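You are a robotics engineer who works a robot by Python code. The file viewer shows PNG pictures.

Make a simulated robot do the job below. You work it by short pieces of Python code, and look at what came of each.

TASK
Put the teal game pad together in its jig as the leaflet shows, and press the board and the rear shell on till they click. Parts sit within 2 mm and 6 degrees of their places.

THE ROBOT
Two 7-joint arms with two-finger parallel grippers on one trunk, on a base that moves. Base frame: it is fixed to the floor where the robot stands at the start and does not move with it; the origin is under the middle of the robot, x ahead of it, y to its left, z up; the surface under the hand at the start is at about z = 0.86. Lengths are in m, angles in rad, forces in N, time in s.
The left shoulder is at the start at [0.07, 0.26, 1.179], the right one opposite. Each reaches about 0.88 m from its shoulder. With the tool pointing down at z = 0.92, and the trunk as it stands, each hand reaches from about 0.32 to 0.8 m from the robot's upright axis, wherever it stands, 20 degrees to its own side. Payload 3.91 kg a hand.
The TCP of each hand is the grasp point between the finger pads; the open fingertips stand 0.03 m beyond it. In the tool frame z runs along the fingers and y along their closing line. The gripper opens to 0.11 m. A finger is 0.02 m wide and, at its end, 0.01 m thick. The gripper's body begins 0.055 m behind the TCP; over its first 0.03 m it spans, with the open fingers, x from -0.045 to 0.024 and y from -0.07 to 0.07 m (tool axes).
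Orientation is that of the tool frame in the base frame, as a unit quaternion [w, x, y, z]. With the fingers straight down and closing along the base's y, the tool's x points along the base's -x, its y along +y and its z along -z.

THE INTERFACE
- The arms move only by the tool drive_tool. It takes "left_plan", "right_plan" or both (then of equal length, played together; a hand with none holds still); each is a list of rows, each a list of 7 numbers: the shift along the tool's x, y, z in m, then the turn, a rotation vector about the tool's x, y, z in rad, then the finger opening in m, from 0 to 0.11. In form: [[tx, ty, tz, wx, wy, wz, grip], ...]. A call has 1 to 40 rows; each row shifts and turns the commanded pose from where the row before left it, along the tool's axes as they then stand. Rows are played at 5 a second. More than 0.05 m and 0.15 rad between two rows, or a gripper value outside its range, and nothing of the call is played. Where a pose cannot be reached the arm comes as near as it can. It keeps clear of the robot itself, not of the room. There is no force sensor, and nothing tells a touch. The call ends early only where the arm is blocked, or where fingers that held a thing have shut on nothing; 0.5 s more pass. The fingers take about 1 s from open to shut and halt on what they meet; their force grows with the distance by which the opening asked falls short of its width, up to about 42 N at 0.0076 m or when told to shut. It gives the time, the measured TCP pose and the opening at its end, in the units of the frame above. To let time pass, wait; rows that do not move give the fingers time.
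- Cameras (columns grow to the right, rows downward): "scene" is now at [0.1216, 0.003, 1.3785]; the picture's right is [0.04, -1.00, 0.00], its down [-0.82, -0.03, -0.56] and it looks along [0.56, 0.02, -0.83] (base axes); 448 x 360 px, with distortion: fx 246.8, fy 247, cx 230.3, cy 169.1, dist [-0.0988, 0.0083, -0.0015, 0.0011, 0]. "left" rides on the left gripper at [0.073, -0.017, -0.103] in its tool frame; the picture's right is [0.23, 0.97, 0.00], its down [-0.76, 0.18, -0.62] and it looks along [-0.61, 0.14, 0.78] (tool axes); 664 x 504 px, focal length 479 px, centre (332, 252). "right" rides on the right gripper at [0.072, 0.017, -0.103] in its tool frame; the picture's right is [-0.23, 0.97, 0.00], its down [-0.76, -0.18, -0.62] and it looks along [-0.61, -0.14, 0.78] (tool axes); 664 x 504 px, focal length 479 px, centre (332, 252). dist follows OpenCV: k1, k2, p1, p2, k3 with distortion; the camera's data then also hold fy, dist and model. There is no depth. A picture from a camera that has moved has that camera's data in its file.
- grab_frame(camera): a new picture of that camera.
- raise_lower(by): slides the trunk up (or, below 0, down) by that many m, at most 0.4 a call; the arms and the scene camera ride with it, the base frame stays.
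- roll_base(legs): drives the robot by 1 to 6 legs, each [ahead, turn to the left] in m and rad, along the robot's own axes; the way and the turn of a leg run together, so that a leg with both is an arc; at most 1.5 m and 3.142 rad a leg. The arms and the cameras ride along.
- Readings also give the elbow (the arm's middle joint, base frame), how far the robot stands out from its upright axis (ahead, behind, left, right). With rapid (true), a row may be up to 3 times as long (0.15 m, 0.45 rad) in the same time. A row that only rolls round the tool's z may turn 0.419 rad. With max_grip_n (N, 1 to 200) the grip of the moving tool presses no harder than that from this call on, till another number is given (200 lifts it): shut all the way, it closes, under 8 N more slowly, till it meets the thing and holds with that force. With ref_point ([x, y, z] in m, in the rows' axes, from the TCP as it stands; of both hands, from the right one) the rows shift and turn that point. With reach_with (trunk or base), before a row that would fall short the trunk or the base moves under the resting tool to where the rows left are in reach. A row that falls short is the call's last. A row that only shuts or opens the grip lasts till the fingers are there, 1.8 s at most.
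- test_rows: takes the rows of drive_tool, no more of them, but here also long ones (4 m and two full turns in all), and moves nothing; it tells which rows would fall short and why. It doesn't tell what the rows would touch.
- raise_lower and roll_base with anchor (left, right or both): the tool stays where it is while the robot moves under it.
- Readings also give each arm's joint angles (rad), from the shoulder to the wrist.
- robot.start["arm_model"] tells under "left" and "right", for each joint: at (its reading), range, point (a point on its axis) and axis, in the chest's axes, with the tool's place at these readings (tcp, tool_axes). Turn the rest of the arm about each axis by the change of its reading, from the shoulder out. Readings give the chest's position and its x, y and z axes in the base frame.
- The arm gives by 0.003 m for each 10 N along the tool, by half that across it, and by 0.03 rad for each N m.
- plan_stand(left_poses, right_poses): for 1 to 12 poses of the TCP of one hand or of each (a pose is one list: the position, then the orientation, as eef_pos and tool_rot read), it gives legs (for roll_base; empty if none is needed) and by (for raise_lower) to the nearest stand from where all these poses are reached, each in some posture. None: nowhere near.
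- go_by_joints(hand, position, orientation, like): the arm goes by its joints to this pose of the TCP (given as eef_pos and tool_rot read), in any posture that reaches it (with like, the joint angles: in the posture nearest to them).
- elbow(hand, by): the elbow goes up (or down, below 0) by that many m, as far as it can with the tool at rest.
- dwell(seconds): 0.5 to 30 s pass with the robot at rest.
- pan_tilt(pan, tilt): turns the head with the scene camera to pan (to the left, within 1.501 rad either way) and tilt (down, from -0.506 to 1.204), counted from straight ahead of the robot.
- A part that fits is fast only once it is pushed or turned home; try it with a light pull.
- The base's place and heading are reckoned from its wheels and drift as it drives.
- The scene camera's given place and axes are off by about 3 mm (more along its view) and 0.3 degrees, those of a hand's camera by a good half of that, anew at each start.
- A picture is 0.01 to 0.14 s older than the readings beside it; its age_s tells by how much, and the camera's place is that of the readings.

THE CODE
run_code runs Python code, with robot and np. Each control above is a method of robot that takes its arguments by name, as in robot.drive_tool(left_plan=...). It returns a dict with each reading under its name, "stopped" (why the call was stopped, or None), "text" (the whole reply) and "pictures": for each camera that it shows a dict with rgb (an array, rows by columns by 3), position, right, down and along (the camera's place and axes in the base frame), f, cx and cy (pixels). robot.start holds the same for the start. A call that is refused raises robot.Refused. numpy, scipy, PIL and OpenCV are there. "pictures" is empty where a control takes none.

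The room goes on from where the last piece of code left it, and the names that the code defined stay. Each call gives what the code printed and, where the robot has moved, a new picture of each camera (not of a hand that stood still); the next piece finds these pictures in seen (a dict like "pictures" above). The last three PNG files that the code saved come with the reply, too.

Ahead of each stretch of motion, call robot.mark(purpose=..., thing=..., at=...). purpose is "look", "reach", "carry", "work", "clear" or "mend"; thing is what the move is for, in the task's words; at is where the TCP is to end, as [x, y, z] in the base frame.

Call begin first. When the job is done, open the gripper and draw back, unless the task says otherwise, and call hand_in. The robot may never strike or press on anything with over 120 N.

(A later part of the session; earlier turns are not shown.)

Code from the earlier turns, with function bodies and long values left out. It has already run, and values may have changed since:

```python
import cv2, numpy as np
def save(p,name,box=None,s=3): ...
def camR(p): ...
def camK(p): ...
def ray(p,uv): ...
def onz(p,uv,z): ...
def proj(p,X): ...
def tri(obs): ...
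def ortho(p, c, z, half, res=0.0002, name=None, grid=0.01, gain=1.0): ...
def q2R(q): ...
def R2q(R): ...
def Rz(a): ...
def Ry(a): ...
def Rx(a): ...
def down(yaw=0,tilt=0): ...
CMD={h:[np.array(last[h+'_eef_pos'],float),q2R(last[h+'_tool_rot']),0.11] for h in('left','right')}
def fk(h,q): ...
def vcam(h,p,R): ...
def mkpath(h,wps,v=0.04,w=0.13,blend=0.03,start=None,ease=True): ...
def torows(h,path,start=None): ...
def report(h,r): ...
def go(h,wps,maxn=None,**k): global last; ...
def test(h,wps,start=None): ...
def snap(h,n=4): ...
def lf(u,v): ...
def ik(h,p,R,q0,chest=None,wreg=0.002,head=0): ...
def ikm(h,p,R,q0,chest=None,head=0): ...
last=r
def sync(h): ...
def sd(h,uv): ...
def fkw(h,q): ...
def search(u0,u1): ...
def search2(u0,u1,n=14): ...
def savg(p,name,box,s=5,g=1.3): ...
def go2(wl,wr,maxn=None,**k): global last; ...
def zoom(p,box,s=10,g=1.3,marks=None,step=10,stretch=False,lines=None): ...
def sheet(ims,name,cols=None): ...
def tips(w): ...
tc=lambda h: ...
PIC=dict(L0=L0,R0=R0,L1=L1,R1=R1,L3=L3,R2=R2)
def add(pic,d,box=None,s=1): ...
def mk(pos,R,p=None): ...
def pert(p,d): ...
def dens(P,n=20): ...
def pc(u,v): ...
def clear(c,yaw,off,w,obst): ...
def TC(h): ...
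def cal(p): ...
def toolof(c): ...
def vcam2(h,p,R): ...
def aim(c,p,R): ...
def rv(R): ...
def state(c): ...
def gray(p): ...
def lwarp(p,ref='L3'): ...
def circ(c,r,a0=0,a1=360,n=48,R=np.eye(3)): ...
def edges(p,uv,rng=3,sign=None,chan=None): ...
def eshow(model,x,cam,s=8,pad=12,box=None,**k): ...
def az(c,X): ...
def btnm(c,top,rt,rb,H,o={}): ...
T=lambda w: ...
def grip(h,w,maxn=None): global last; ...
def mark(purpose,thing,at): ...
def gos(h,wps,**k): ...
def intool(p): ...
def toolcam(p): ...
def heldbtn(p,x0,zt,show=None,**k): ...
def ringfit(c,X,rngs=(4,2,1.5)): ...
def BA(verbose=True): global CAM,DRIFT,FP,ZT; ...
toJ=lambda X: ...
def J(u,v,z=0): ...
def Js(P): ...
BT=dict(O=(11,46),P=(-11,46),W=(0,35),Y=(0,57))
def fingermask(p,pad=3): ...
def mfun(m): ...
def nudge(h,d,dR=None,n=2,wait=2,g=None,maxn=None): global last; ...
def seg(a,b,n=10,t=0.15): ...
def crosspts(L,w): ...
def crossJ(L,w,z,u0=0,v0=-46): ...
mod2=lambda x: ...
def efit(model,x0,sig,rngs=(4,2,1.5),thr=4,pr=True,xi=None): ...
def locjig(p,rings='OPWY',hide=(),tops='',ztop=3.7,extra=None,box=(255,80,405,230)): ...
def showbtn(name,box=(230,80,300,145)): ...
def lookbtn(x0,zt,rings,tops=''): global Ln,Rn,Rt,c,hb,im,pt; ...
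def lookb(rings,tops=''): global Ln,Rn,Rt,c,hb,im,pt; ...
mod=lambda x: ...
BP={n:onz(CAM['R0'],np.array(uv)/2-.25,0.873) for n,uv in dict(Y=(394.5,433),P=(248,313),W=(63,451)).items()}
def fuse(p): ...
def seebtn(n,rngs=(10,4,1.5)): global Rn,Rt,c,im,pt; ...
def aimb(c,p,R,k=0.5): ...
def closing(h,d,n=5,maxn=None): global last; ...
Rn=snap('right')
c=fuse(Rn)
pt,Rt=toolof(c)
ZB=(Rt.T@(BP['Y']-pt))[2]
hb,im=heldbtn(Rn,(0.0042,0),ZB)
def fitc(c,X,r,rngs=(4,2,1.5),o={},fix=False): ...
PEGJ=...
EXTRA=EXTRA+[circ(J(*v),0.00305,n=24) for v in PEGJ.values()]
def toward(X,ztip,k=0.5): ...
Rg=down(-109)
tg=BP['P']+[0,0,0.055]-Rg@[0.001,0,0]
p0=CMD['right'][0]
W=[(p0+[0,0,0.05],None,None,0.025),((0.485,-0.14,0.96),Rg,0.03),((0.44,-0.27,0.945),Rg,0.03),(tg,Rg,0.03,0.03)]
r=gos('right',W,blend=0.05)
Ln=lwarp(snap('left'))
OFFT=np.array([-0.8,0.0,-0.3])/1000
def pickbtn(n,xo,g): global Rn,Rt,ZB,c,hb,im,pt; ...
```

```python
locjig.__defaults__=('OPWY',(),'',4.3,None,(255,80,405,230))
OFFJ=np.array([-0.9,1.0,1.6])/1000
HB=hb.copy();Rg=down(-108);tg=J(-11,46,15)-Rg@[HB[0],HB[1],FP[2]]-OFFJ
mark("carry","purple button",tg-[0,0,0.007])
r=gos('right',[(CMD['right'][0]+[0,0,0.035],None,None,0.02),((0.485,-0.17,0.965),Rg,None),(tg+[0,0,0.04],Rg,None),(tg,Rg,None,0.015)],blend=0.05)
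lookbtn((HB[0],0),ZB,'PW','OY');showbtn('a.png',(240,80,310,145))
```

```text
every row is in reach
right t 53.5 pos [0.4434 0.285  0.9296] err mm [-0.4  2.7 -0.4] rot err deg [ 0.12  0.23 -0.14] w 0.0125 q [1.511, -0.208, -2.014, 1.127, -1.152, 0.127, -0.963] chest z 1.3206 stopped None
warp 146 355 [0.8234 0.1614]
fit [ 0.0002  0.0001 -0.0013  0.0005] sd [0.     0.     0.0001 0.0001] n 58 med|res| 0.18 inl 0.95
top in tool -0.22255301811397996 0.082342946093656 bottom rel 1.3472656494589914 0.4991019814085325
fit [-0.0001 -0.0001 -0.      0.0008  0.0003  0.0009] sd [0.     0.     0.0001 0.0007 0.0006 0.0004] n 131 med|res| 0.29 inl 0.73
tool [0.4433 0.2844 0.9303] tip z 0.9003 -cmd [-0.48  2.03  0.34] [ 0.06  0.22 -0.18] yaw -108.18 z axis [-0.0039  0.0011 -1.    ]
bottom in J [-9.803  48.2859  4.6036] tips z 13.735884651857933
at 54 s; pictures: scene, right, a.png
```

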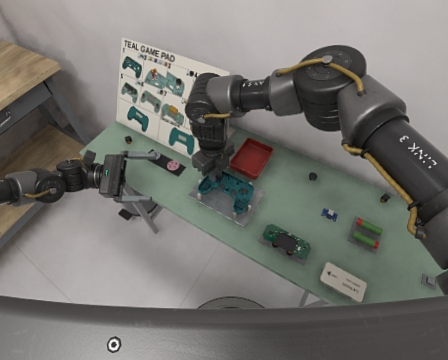

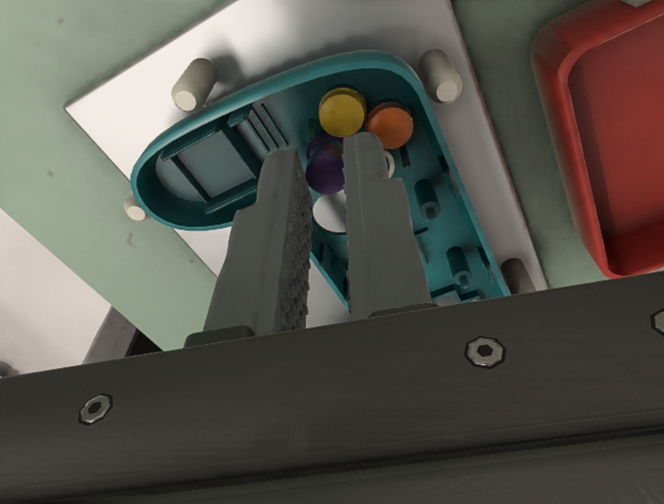

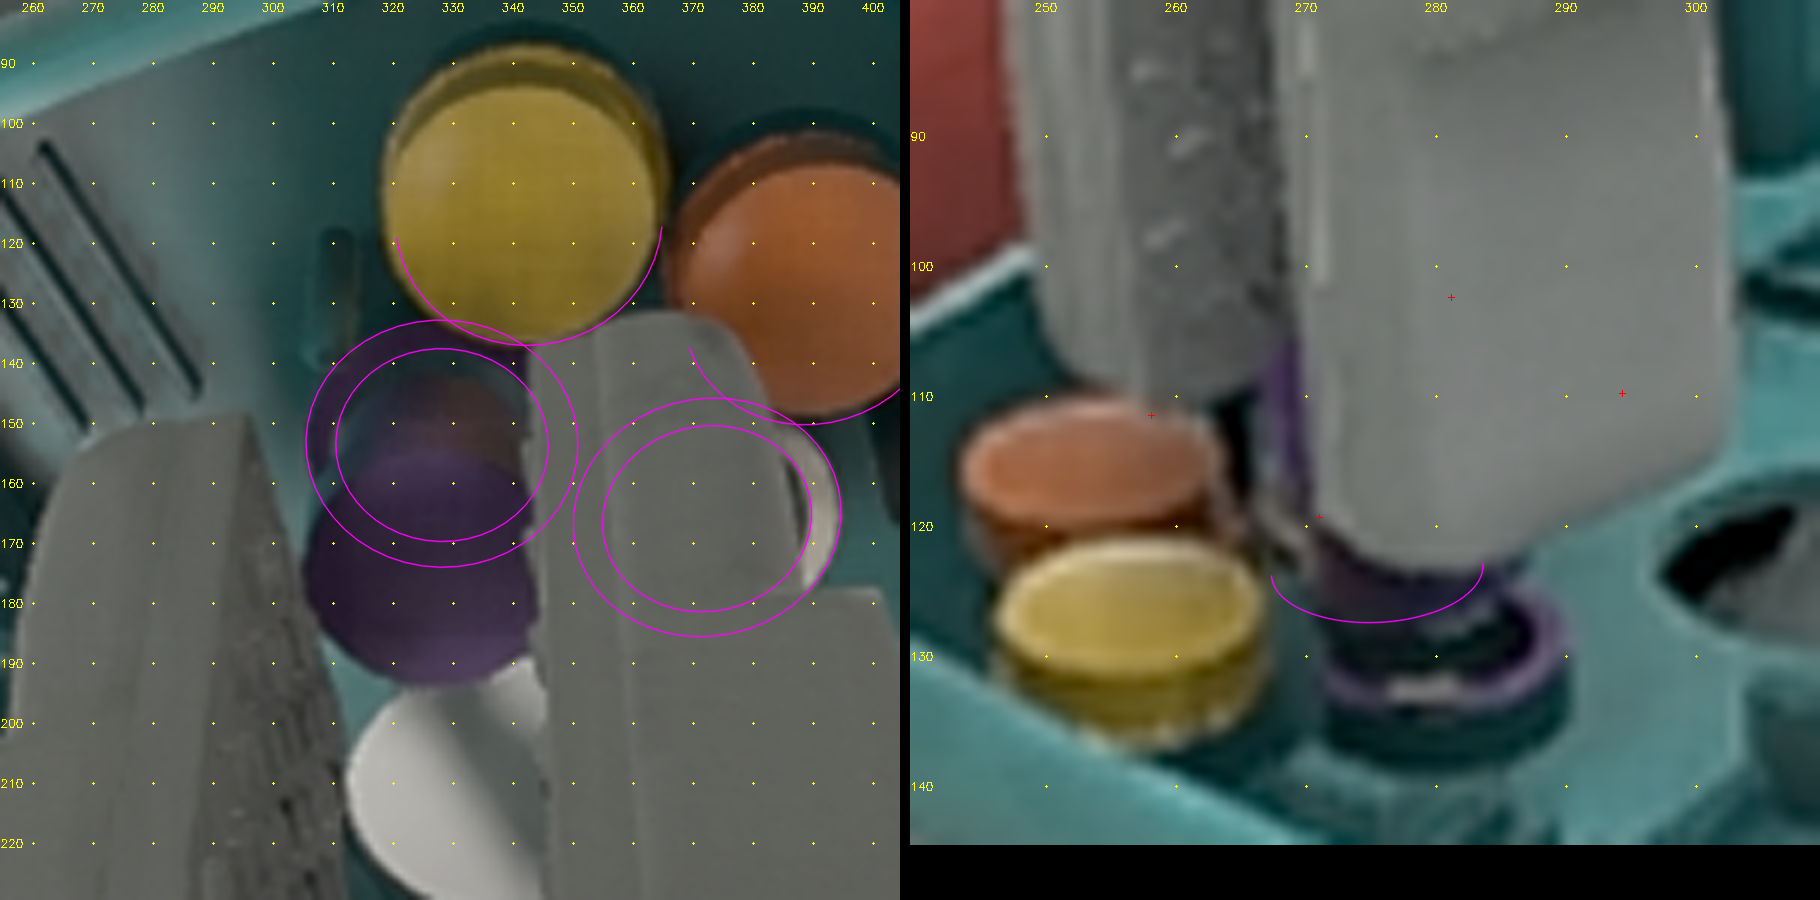

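```python
def locjig(p,rings='OPWY',hide=(),tops='',extra=None,box=(255,80,405,230),posts=True,polys=(),s=6):
    c0=fuse(p);m=fingermask(p);extra=CROSS if extra is None else extra
    for (x,y,r_) in hide: cv2.circle(m,(int(x),int(y)),int(r_),1,-1)
    for pl in polys: cv2.fillPoly(m,[np.array(pl).astype(np.int32)],1)
    mf=mfun(m);cur=[]
    for n in rings:
        cur+=[(circ(J(*BT[n]),0.00587),dict(chan=(1,-.3,-.3),sign=-1,mask=mf)),(circ(J(*BT[n]),0.00752),dict(chan=(1,-.3,-.3),sign=1,mask=mf))]
    for n in tops:
        a=az(c0,J(*BT[n]));cur+=[(circ(J(*BT[n]),0.00752,a-60,a+60,16),dict(chan=(1,-.3,-.3),sign=1,mask=mf))]
    for v in PEGJ.values(): cur+=[(circ(J(*v),0.00305,n=28),dict(chan=(.5,.3,.2),sign=1,mask=mf))]
    ctr=toolof(c0)[0]+[0,0,-0.04]
    def cam(x): Rr=cv2.Rodrigues(x[3:6])[0];return mk(ctr+Rr@(c0['position']-ctr)+x[:3],Rr@camR(c0),c0)
    mod=lambda x:(lambda c:[(c,a,o) for a,o in cur])(cam(x))
    sg=[.0005]*3+[.0007]*3
    x=efit(mod,np.zeros(6),sg,rngs=(6,3),thr=2.5,pr=False)
    if posts:
        for v in(17,-17): cur+=[(circ(J(12.1,v,10.75),0.0034,n=24),dict(mask=mf))]
    for e in extra: cur+=[(e,dict(mask=mf))]
    x=efit(mod,np.zeros(6),sg,rngs=(1.5,1.25),thr=2.5,xi=x);c=cam(x);c['dx']=x;state(c)
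    c['show']=lambda box,s:eshow(mod,x,c0,box=box,s=s)
    return c,eshow(mod,x,c0,box=box,s=s)
CROSS=EXTRA[:12]
lookb('PW','OY');sheet([c['show']((110,50,500,290),4)],'a.png');PIC['R9']=Rn;c9=c
```

```text
warp 137 355 [0.8103 0.1575]
fit [-0.0001 -0.0003  0.0003  0.0008  0.      0.0009] sd [0.     0.     0.0001 0.0007 0.0006 0.0004] n 158 med|res| 0.24 inl 0.80
tool [0.4433 0.2844 0.9303] tip z 0.9003 -cmd [-0.5   2.04  0.38] [ 0.06  0.21 -0.18] yaw -108.18 z axis [-0.0036  0.0011 -1.    ]
bottom in J [-10.8044  47.0945   4.6459] tips z 13.77534722542839
at 54 s; pictures: a.png
```

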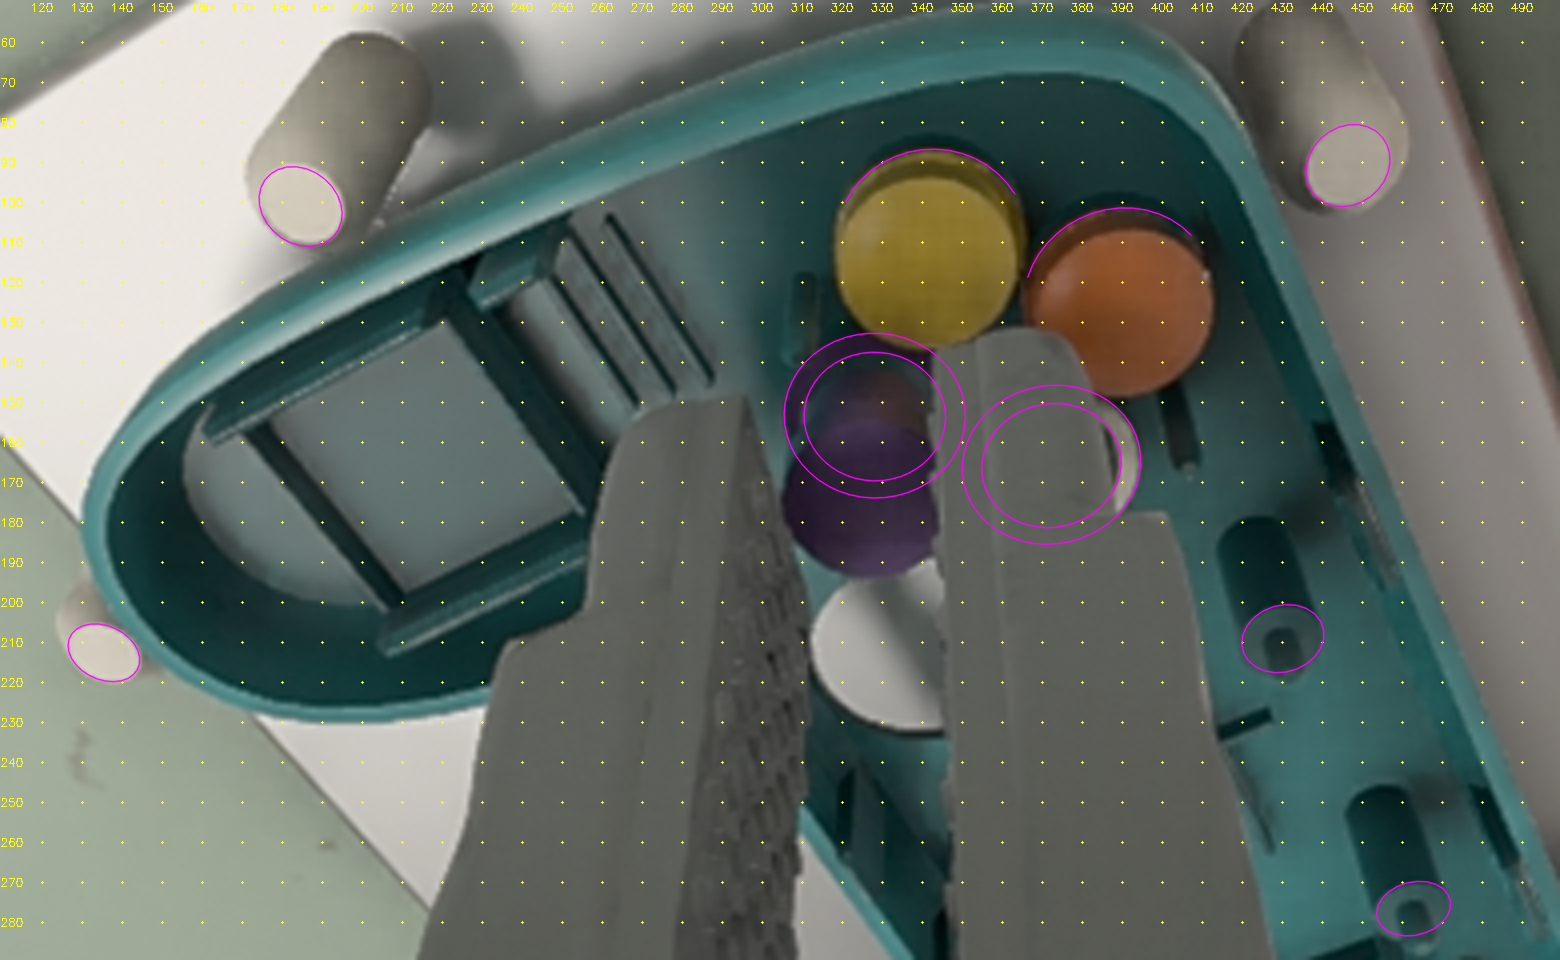

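```python
def setdown(h,d,n=3,wait=1):
    global last
    p,R,g=CMD[h];d=np.array(d)
    path=[(p+np.r_[d[:2],d[2]*s],R,g) for s in list(np.arange(1,n+1)/n)+[1]*wait]
    r=robot.drive_tool(**{h+'_plan':torows(h,path)});last=r;CMD[h]=list(path[-1]);report(h,r)
    if r['stopped']: print(r['text'])
setdown('right',toward(J(-11,46),9.0,0.6))
lookb('PW','OY');e=toJ(pt+Rt@hb)[:2]-BT['P']
if np.linalg.norm(e)<0.6:
    mark("clear","purple button",CMD['right'][0]);grip('right',0.017);lookb('W','OYP')
showbtn('a.png',(240,80,310,145))
```

```text
d [-0.0971 -0.6664 -5.2653]
right t 54.5 pos [0.4426 0.2829 0.9262] err mm [-1.1  1.2  1.5] rot err deg [ 0.12  0.23 -0.14] w 0.0132 q [1.504, -0.201, -2.014, 1.138, -1.147, 0.117, -0.96] chest z 1.3206 stopped None
warp 165 355 [0.5532 0.0711]
fit [ 0.0002  0.     -0.0002  0.0007 -0.0001  0.0005] sd [0.     0.     0.0001 0.0006 0.0006 0.0004] n 159 med|res| 0.25 inl 0.84
tool [0.4428 0.2821 0.9265] tip z 0.8965 -cmd [-0.93  0.43  1.78] [ 0.14  0.14 -0.14] yaw -108.14 z axis [-0.0024  0.0024 -1.    ]
bottom in J [-11.1534  44.8459   0.7842] tips z 9.914233565771259
at 55 s; pictures: scene, right, a.png
```

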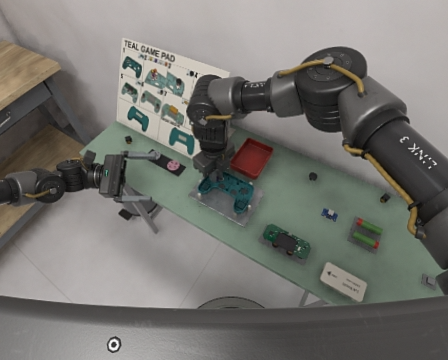

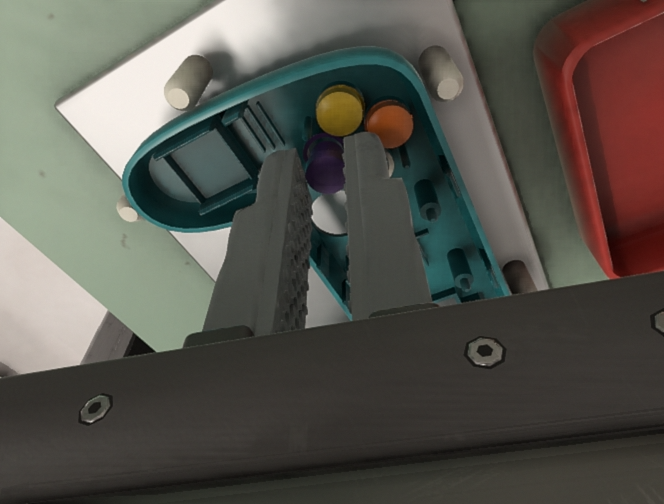

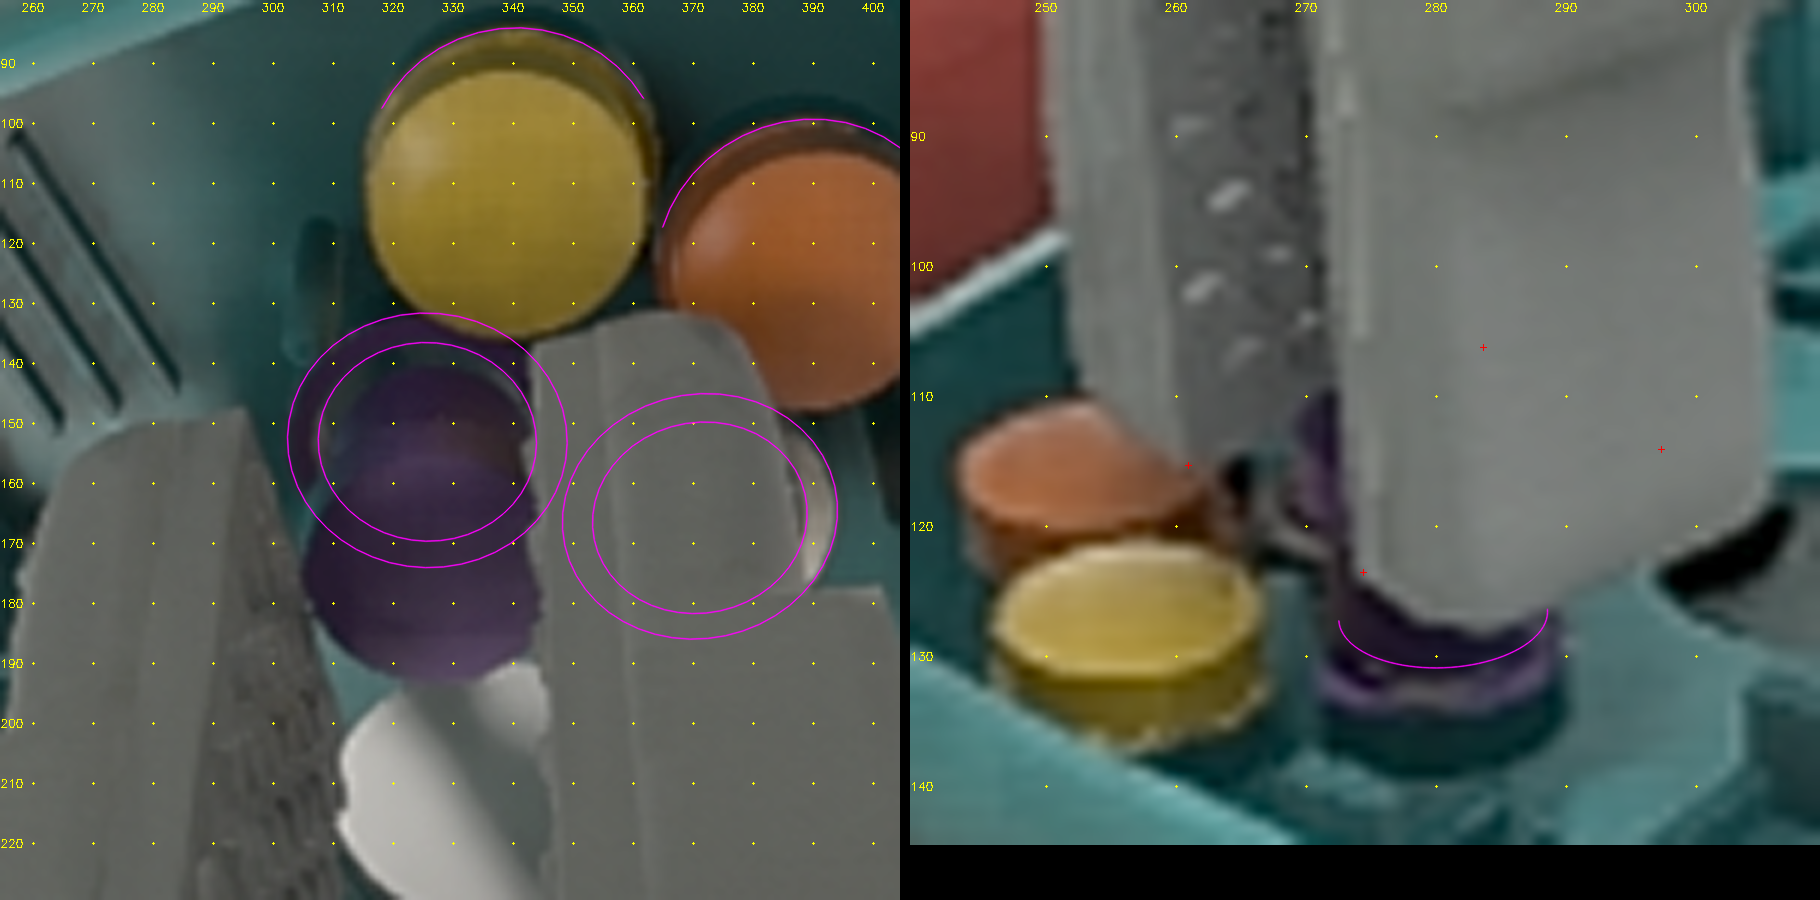

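```python
setdown('right',[0.0001,0.0006,-0.0018],n=2,wait=1)
lookb('PW','OY');e=toJ(pt+Rt@hb)[:2]-BT['P']
if np.linalg.norm(e)<0.7:
    mark("clear","purple button",CMD['right'][0]);grip('right',0.017);lookb('W','OYP')
showbtn('a.png',(240,80,310,145))
```

```text
right t 55.3 pos [0.4439 0.2826 0.922 ] err mm [ 0.1  0.3 -0.9] rot err deg [ 0.12  0.23 -0.23] w 0.0131 q [1.499, -0.206, -2.019, 1.127, -1.143, 0.119, -0.965] chest z 1.3205 stopped None
warp 137 355 [0.783  0.1018]
fit [-0.     -0.0004 -0.0004  0.0013  0.0009  0.0024] sd [0.     0.     0.0001 0.0007 0.0006 0.0005] n 148 med|res| 0.28 inl 0.72
tool [0.4432 0.2823 0.9234] tip z 0.8934 -cmd [-0.59  0.02  0.52] [ 0.14  0.23 -0.11] yaw -108.11 z axis [-0.004   0.0025 -1.    ]
bottom in J [-10.7882  45.0667  -2.2783] tips z 6.851477053708144
at 55 s; pictures: scene, a.png
```

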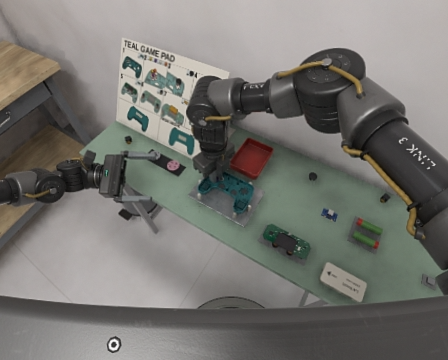

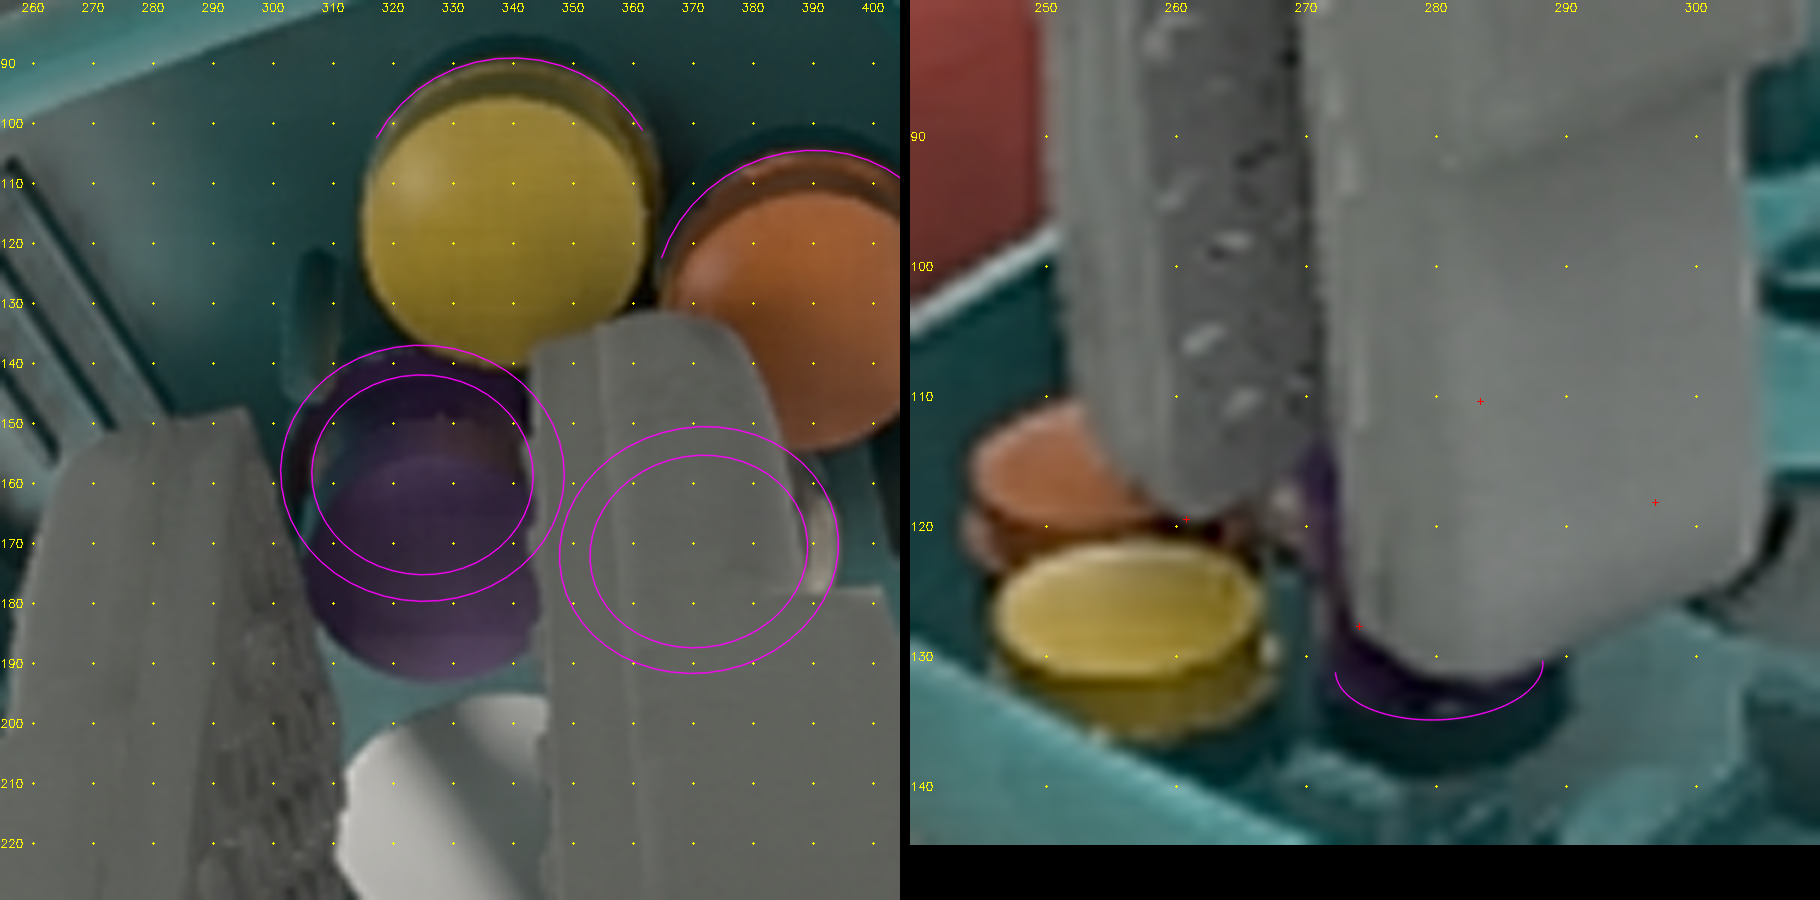

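```python
mark("clear","purple button",CMD['right'][0]);grip('right',0.017);lookb('W','OYP')
showbtn('a.png',(240,80,310,145))
Rg=down(-200);tg=BP['W']+[-0.001,0,0.055]-Rg@[0.001,0,0];p0=CMD['right'][0]
W=[(p0+[0,0,0.05],None,None,0.025),((0.485,-0.14,0.96),down(-160),0.03),((0.46,-0.40,0.95),down(-195),0.03),(tg,Rg,0.03,0.03)]
test('right',W+[(tg-[0,0,0.028],Rg,0.03),(tg+[0,0,0.01],Rg,0.03),((0.485,-0.17,0.96),Rg,0.03),(J(0,35,80),Rg,0.03)])
```

```text
right t 55.9 pos [0.4439 0.2822 0.9231] err mm [ 0.1 -0.1  0.2] rot err deg [ 0.12  0.23 -0.23] w 0.0167 q [1.501, -0.206, -2.019, 1.126, -1.145, 0.12, -0.965] chest z 1.3206 stopped None
warp 108 355 [0.8318 0.1257]
fit [ 0.0001 -0.      0.0002  0.0011  0.0006  0.0018] sd [0.     0.     0.0001 0.0007 0.0006 0.0005] n 133 med|res| 0.28 inl 0.76
tool [0.4433 0.2826 0.9243] tip z 0.8943 -cmd [-0.55  0.36  1.36] [ 0.05  0.27 -0.15] yaw -108.15 z axis [-0.0047  0.0008 -1.    ]
bottom in J [-10.7939  45.3405  -1.4337] tips z 7.695505109862388
every row is in reach
at 56 s; pictures: scene, right, a.png
```

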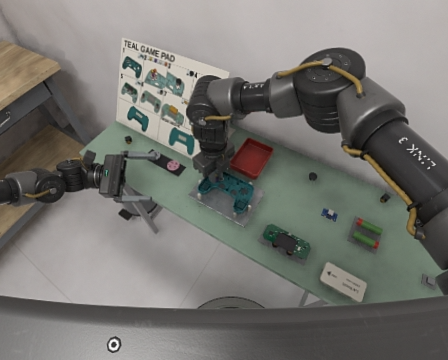

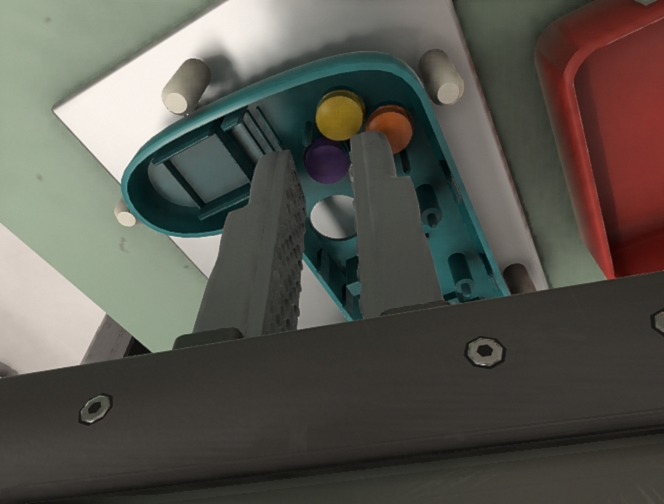

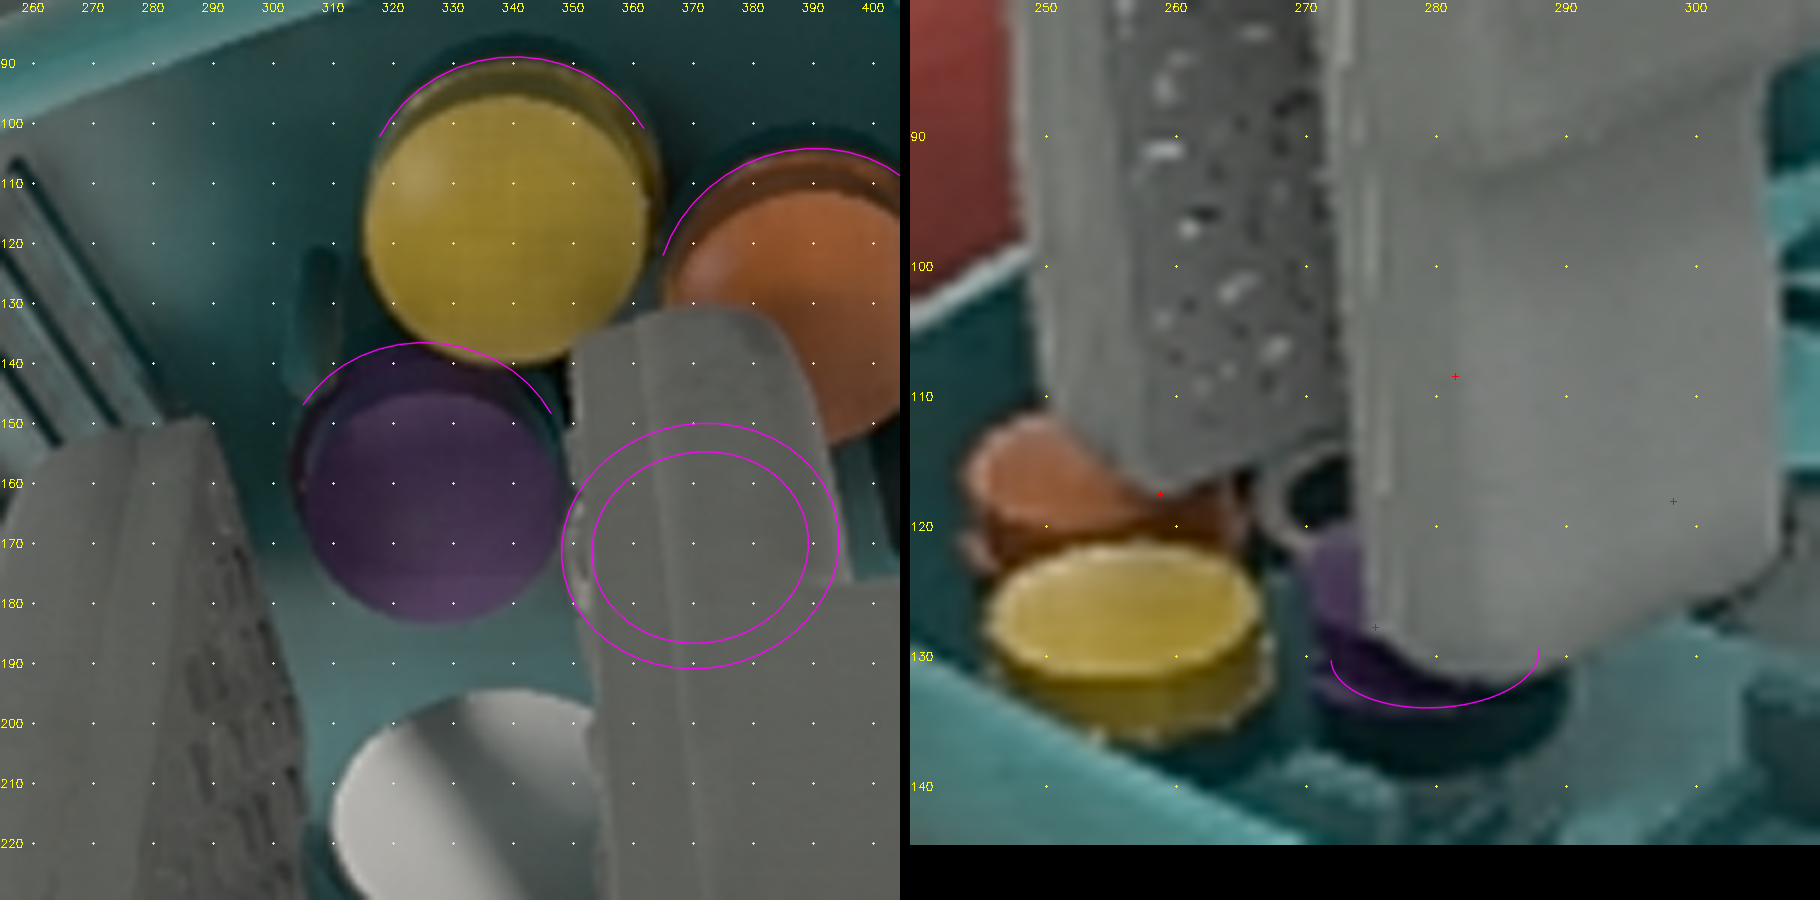

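```python
mark("reach","white button",tg-[0,0,0.028])
r=gos('right',W,blend=0.05)
seebtn('W');RW0=Rn;Ln=lwarp(snap('left'));sheet([im,zoom(Ln,(230,85,300,150),s=13)],'a.png');print(r['right_elbow'])
```

```text
every row is in reach
right t 60.9 pos [ 0.4436 -0.4476  0.9287] err mm [ 1.5 -1.3  0.7] rot err deg [-0.11  0.02  0.3 ] w 0.0297 q [1.641, 1.901, -2.121, 2.016, -1.14, -0.223, -0.668] chest z 1.3198 stopped None
tool [ 0.4436 -0.448   0.9293] tip z 0.8993 -cmd [ 1.48 -1.71  1.31] [0.03 0.18 0.25] yaw 160.25 z axis [-0.0031  0.0004 -1.    ]
fit [ 0.4441 -0.446   0.0068] sd [0. 0. 0.] n 40 med|res| 0.06 inl 1.00
fit [ 0.4442 -0.446   0.0068] sd [0. 0. 0.] n 84 med|res| 0.08 inl 1.00
r mm 6.834537938103071 in tool [ 0.0294 -2.0328 56.1048]
warp 189 355 [0.9149 0.0341]
[0.2693, -0.5691, 1.2965]
at 61 s; pictures: scene, right, a.png
```

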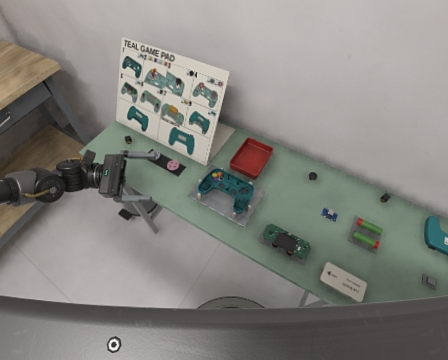

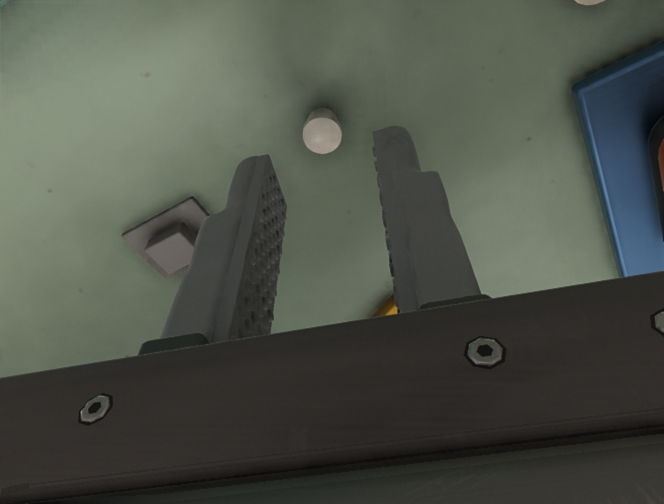

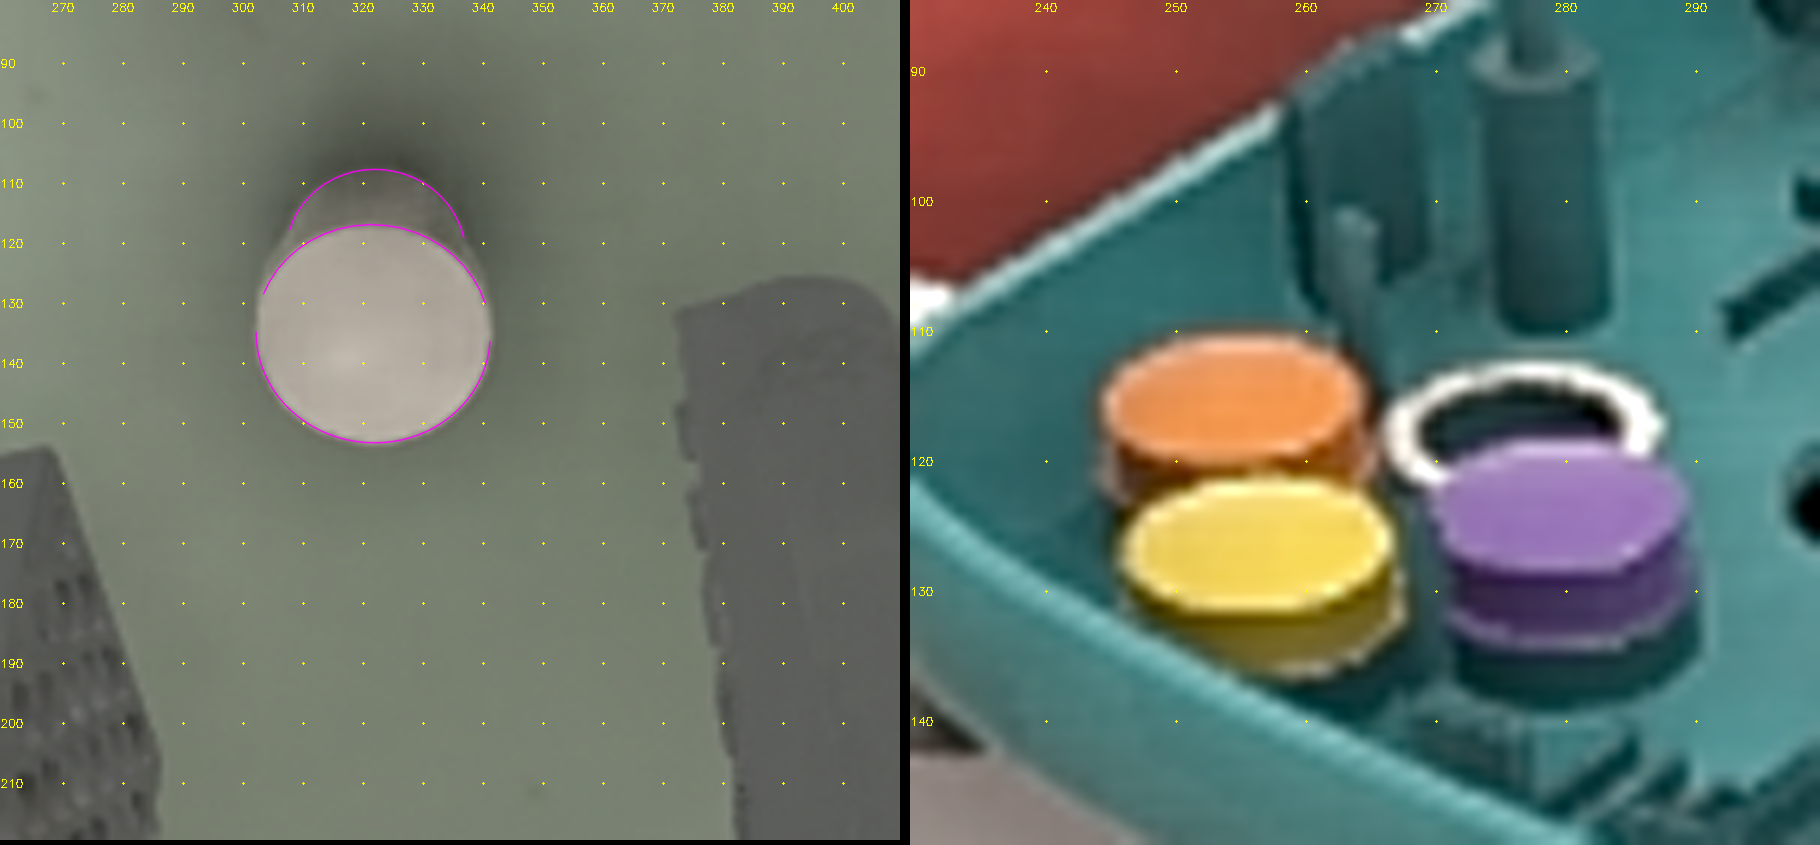

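```python
OFFT=np.array([0.3,-0.2,0.1])/1000
pickbtn('W',0.0015,0.003);sheet([im],'a.png')
```

```text
right t 61.9 pos [ 0.4425 -0.4445  0.9019] err mm [0.  0.8 1.6] rot err deg [-0.09  0.13  0.3 ] w 0.0208 q [1.63, 1.848, -2.241, 1.976, -1.005, -0.244, -0.679] chest z 1.3198 stopped None
tool [ 0.4427 -0.4448  0.9024] tip z 0.8724 -cmd [0.24 0.49 2.08] [-0.06  0.26  0.07] yaw 160.07 z axis [-0.0045 -0.0011 -1.    ]
fit [ 0.4436 -0.446   0.0068] sd [0.0001 0.     0.    ] n 37 med|res| 0.11 inl 0.78
fit [ 0.4437 -0.4461  0.0069] sd [0. 0. 0.] n 79 med|res| 0.13 inl 0.87
r mm 6.860999675426489 in tool [ 1.4558  0.7185 29.199 ]
Traceback (most recent call last):
  File "code54", line 3, in <module>
    pickbtn('W',0.0015,0.003);sheet([im],'a.png')
    ~~~~~~~^^^^^^^^^^^^^^^^^^
  File "code47", line 8, in pickbtn
    assert 0.0252<q[2]<0.0285 and abs(q[1])<0.0015,'adjust'
           ^^^^^^^^^^^^^^^^^^^^^^^^^^^^^^^^^^^^^^^
AssertionError: adjust
at 62 s; pictures: scene, right
```

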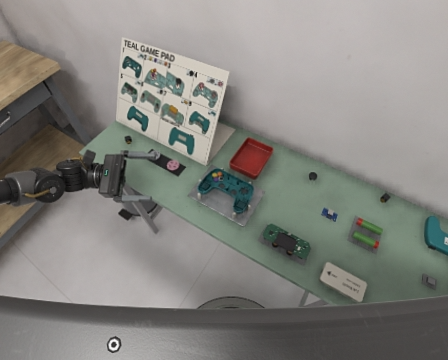

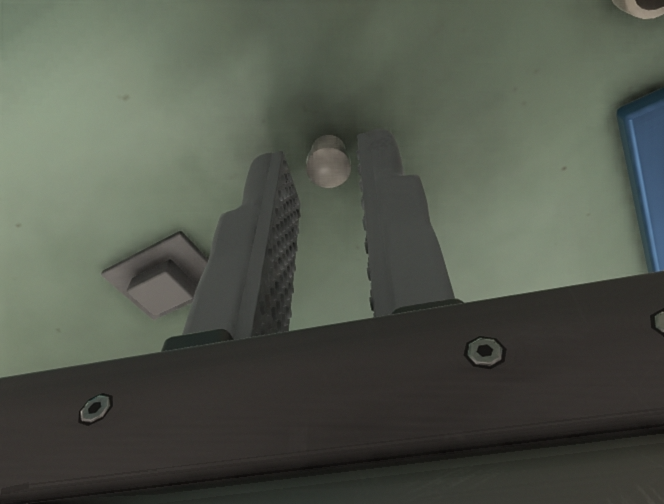

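```python
closing('right',Rg@[0,0.0004,0.001],maxn=6,n=4)
Rn=snap('right');c=fuse(Rn);state(c);pt,Rt=toolof(c);ZB=(Rt.T@(BP['W']-pt))[2]-0.0003;print(Rt.T@(BP['W']-pt))
hb,im=heldbtn(Rn,(0.0015,0),ZB);sheet([im],'a.png')
```

```text
right t 62.8 pos [ 0.4427 -0.4445  0.9019] err mm [0.4 1.2 2.6] rot err deg [-0.09  0.13  0.3 ] w 0.0126 q [1.63, 1.848, -2.243, 1.974, -1.005, -0.243, -0.679] chest z 1.3198 stopped None
tool [ 0.4429 -0.4449  0.9023] tip z 0.8723 -cmd [0.6  0.83 3.02] [-0.05  0.25  0.05] yaw 160.05 z axis [-0.0043 -0.0008 -1.    ]
[0.0012 0.0008 0.0291]
fit [-0.0014  0.0001 -0.0002  0.0001] sd [0.     0.     0.     0.0001] n 57 med|res| 0.13 inl 0.91
top in tool 1.407329551154696 0.060969042628128106 bottom rel 0.21025694102673312 0.08813424468387436
at 63 s; pictures: scene, right, a.png
```

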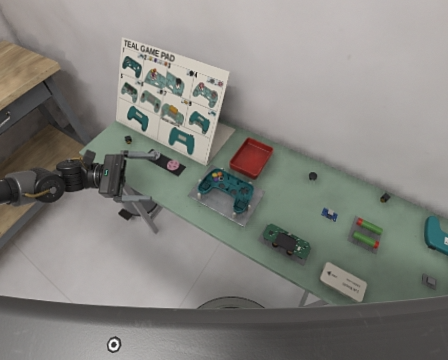

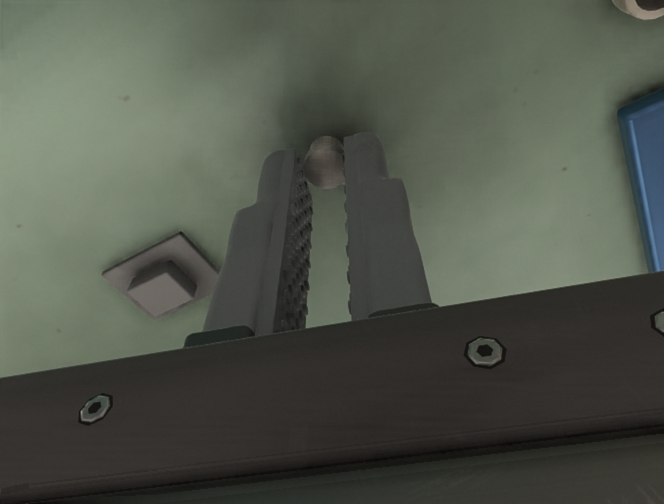

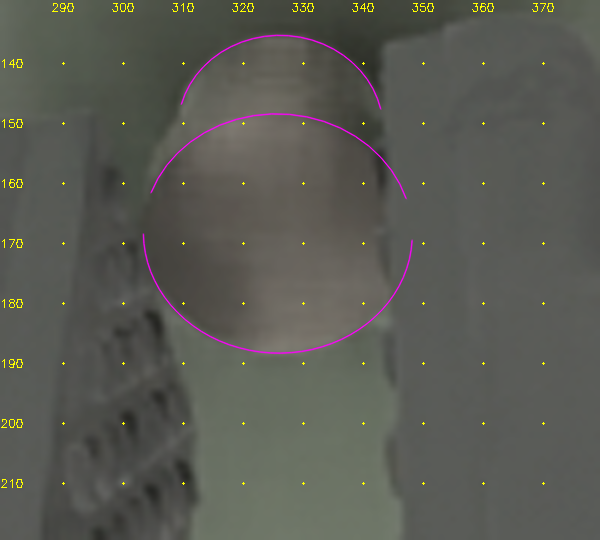

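```python
tg=J(0,35,15)-Rg@[hb[0],hb[1],FP[2]]-OFFJ
mark("carry","white button",tg-[0,0,0.007])
nudge('right',[0,0,0.007],n=2,wait=0)
Rn=snap('right');state(fuse(Rn));hb,im=heldbtn(Rn,(0.0015,0),ZB);sheet([im],'a.png')
```

```text
right t 63.7 pos [ 0.4425 -0.4454  0.9089] err mm [0.2 0.3 2.6] rot err deg [-0.09  0.13  0.3 ] w 0.0126 q [1.625, 1.859, -2.204, 1.986, -1.038, -0.239, -0.674] chest z 1.3198 stopped None
tool [ 0.4429 -0.446   0.9093] tip z 0.8793 -cmd [ 0.54 -0.33  2.96] [-0.02  0.23  0.32] yaw 160.32 z axis [-0.004  -0.0003 -1.    ]
fit [-0.0014  0.0001 -0.0002  0.    ] sd [0.     0.     0.0001 0.0001] n 53 med|res| 0.18 inl 0.89
top in tool 1.4188508741081167 0.12063228250246046 bottom rel 0.18605326698791932 0.0007792594105598842
at 64 s; pictures: scene, right, a.png
```

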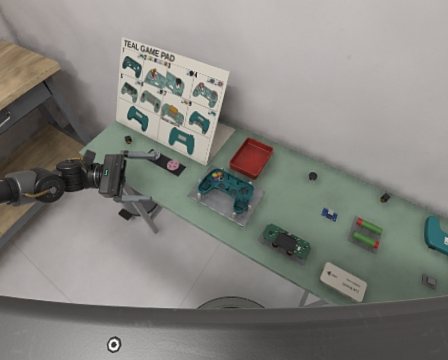

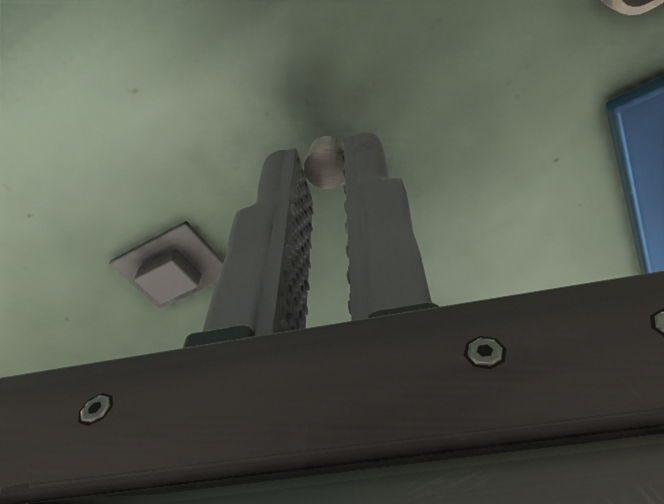

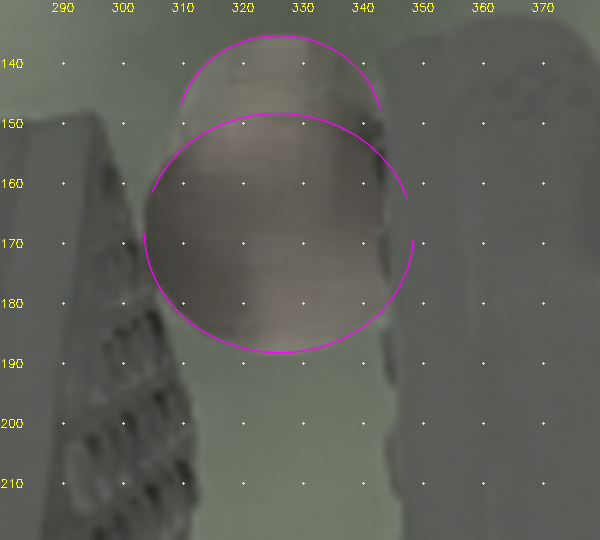

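```python
OFFJ=np.array([-0.7,0.9,1.3])/1000
HB=hb.copy();Rg=down(-203);tg=J(0,35,16.5)-Rg@[HB[0],HB[1],FP[2]]-OFFJ
r=gos('right',[(CMD['right'][0]+[0.005,0.01,0.04],None,None,0.025),((0.485,-0.17,0.965),Rg,None),(tg+[0,0,0.04],Rg,None),(tg,Rg,None,0.015)],blend=0.05)
lookbtn((HB[0],0),ZB,'W','OY');showbtn('a.png',(240,70,310,135));PIC['R10']=Rn;c10=c
```

```text
every row is in reach
right t 68.9 pos [0.4523 0.2716 0.9324] err mm [-0.1  0.3  0.6] rot err deg [0.02 0.11 0.16] w 0.0126 q [1.499, -0.157, -1.957, 1.168, -1.196, 0.08, 0.665] chest z 1.321 stopped None
warp 146 355 [0.8952 0.1309]
fit [-0.0015  0.0001 -0.0003  0.    ] sd [0.     0.     0.     0.0001] n 61 med|res| 0.13 inl 0.82
top in tool 1.4749535088168522 0.13725478393835575 bottom rel 0.25834333315733193 7.38977712757285e-05
fit [0.0005 0.     0.0003 0.0006 0.0002 0.0024] sd [0.     0.     0.0001 0.0006 0.0007 0.0004] n 170 med|res| 0.19 inl 0.84
tool [0.4521 0.2716 0.9341] tip z 0.9041 -cmd [-0.28  0.29  2.28] [0.12 0.14 0.33] yaw 157.33 z axis [-0.0025  0.0021 -1.    ]
bottom in J [ 0.4655 34.4465  7.6643] tips z 17.484627592830982
at 69 s; pictures: scene, right, a.png
```

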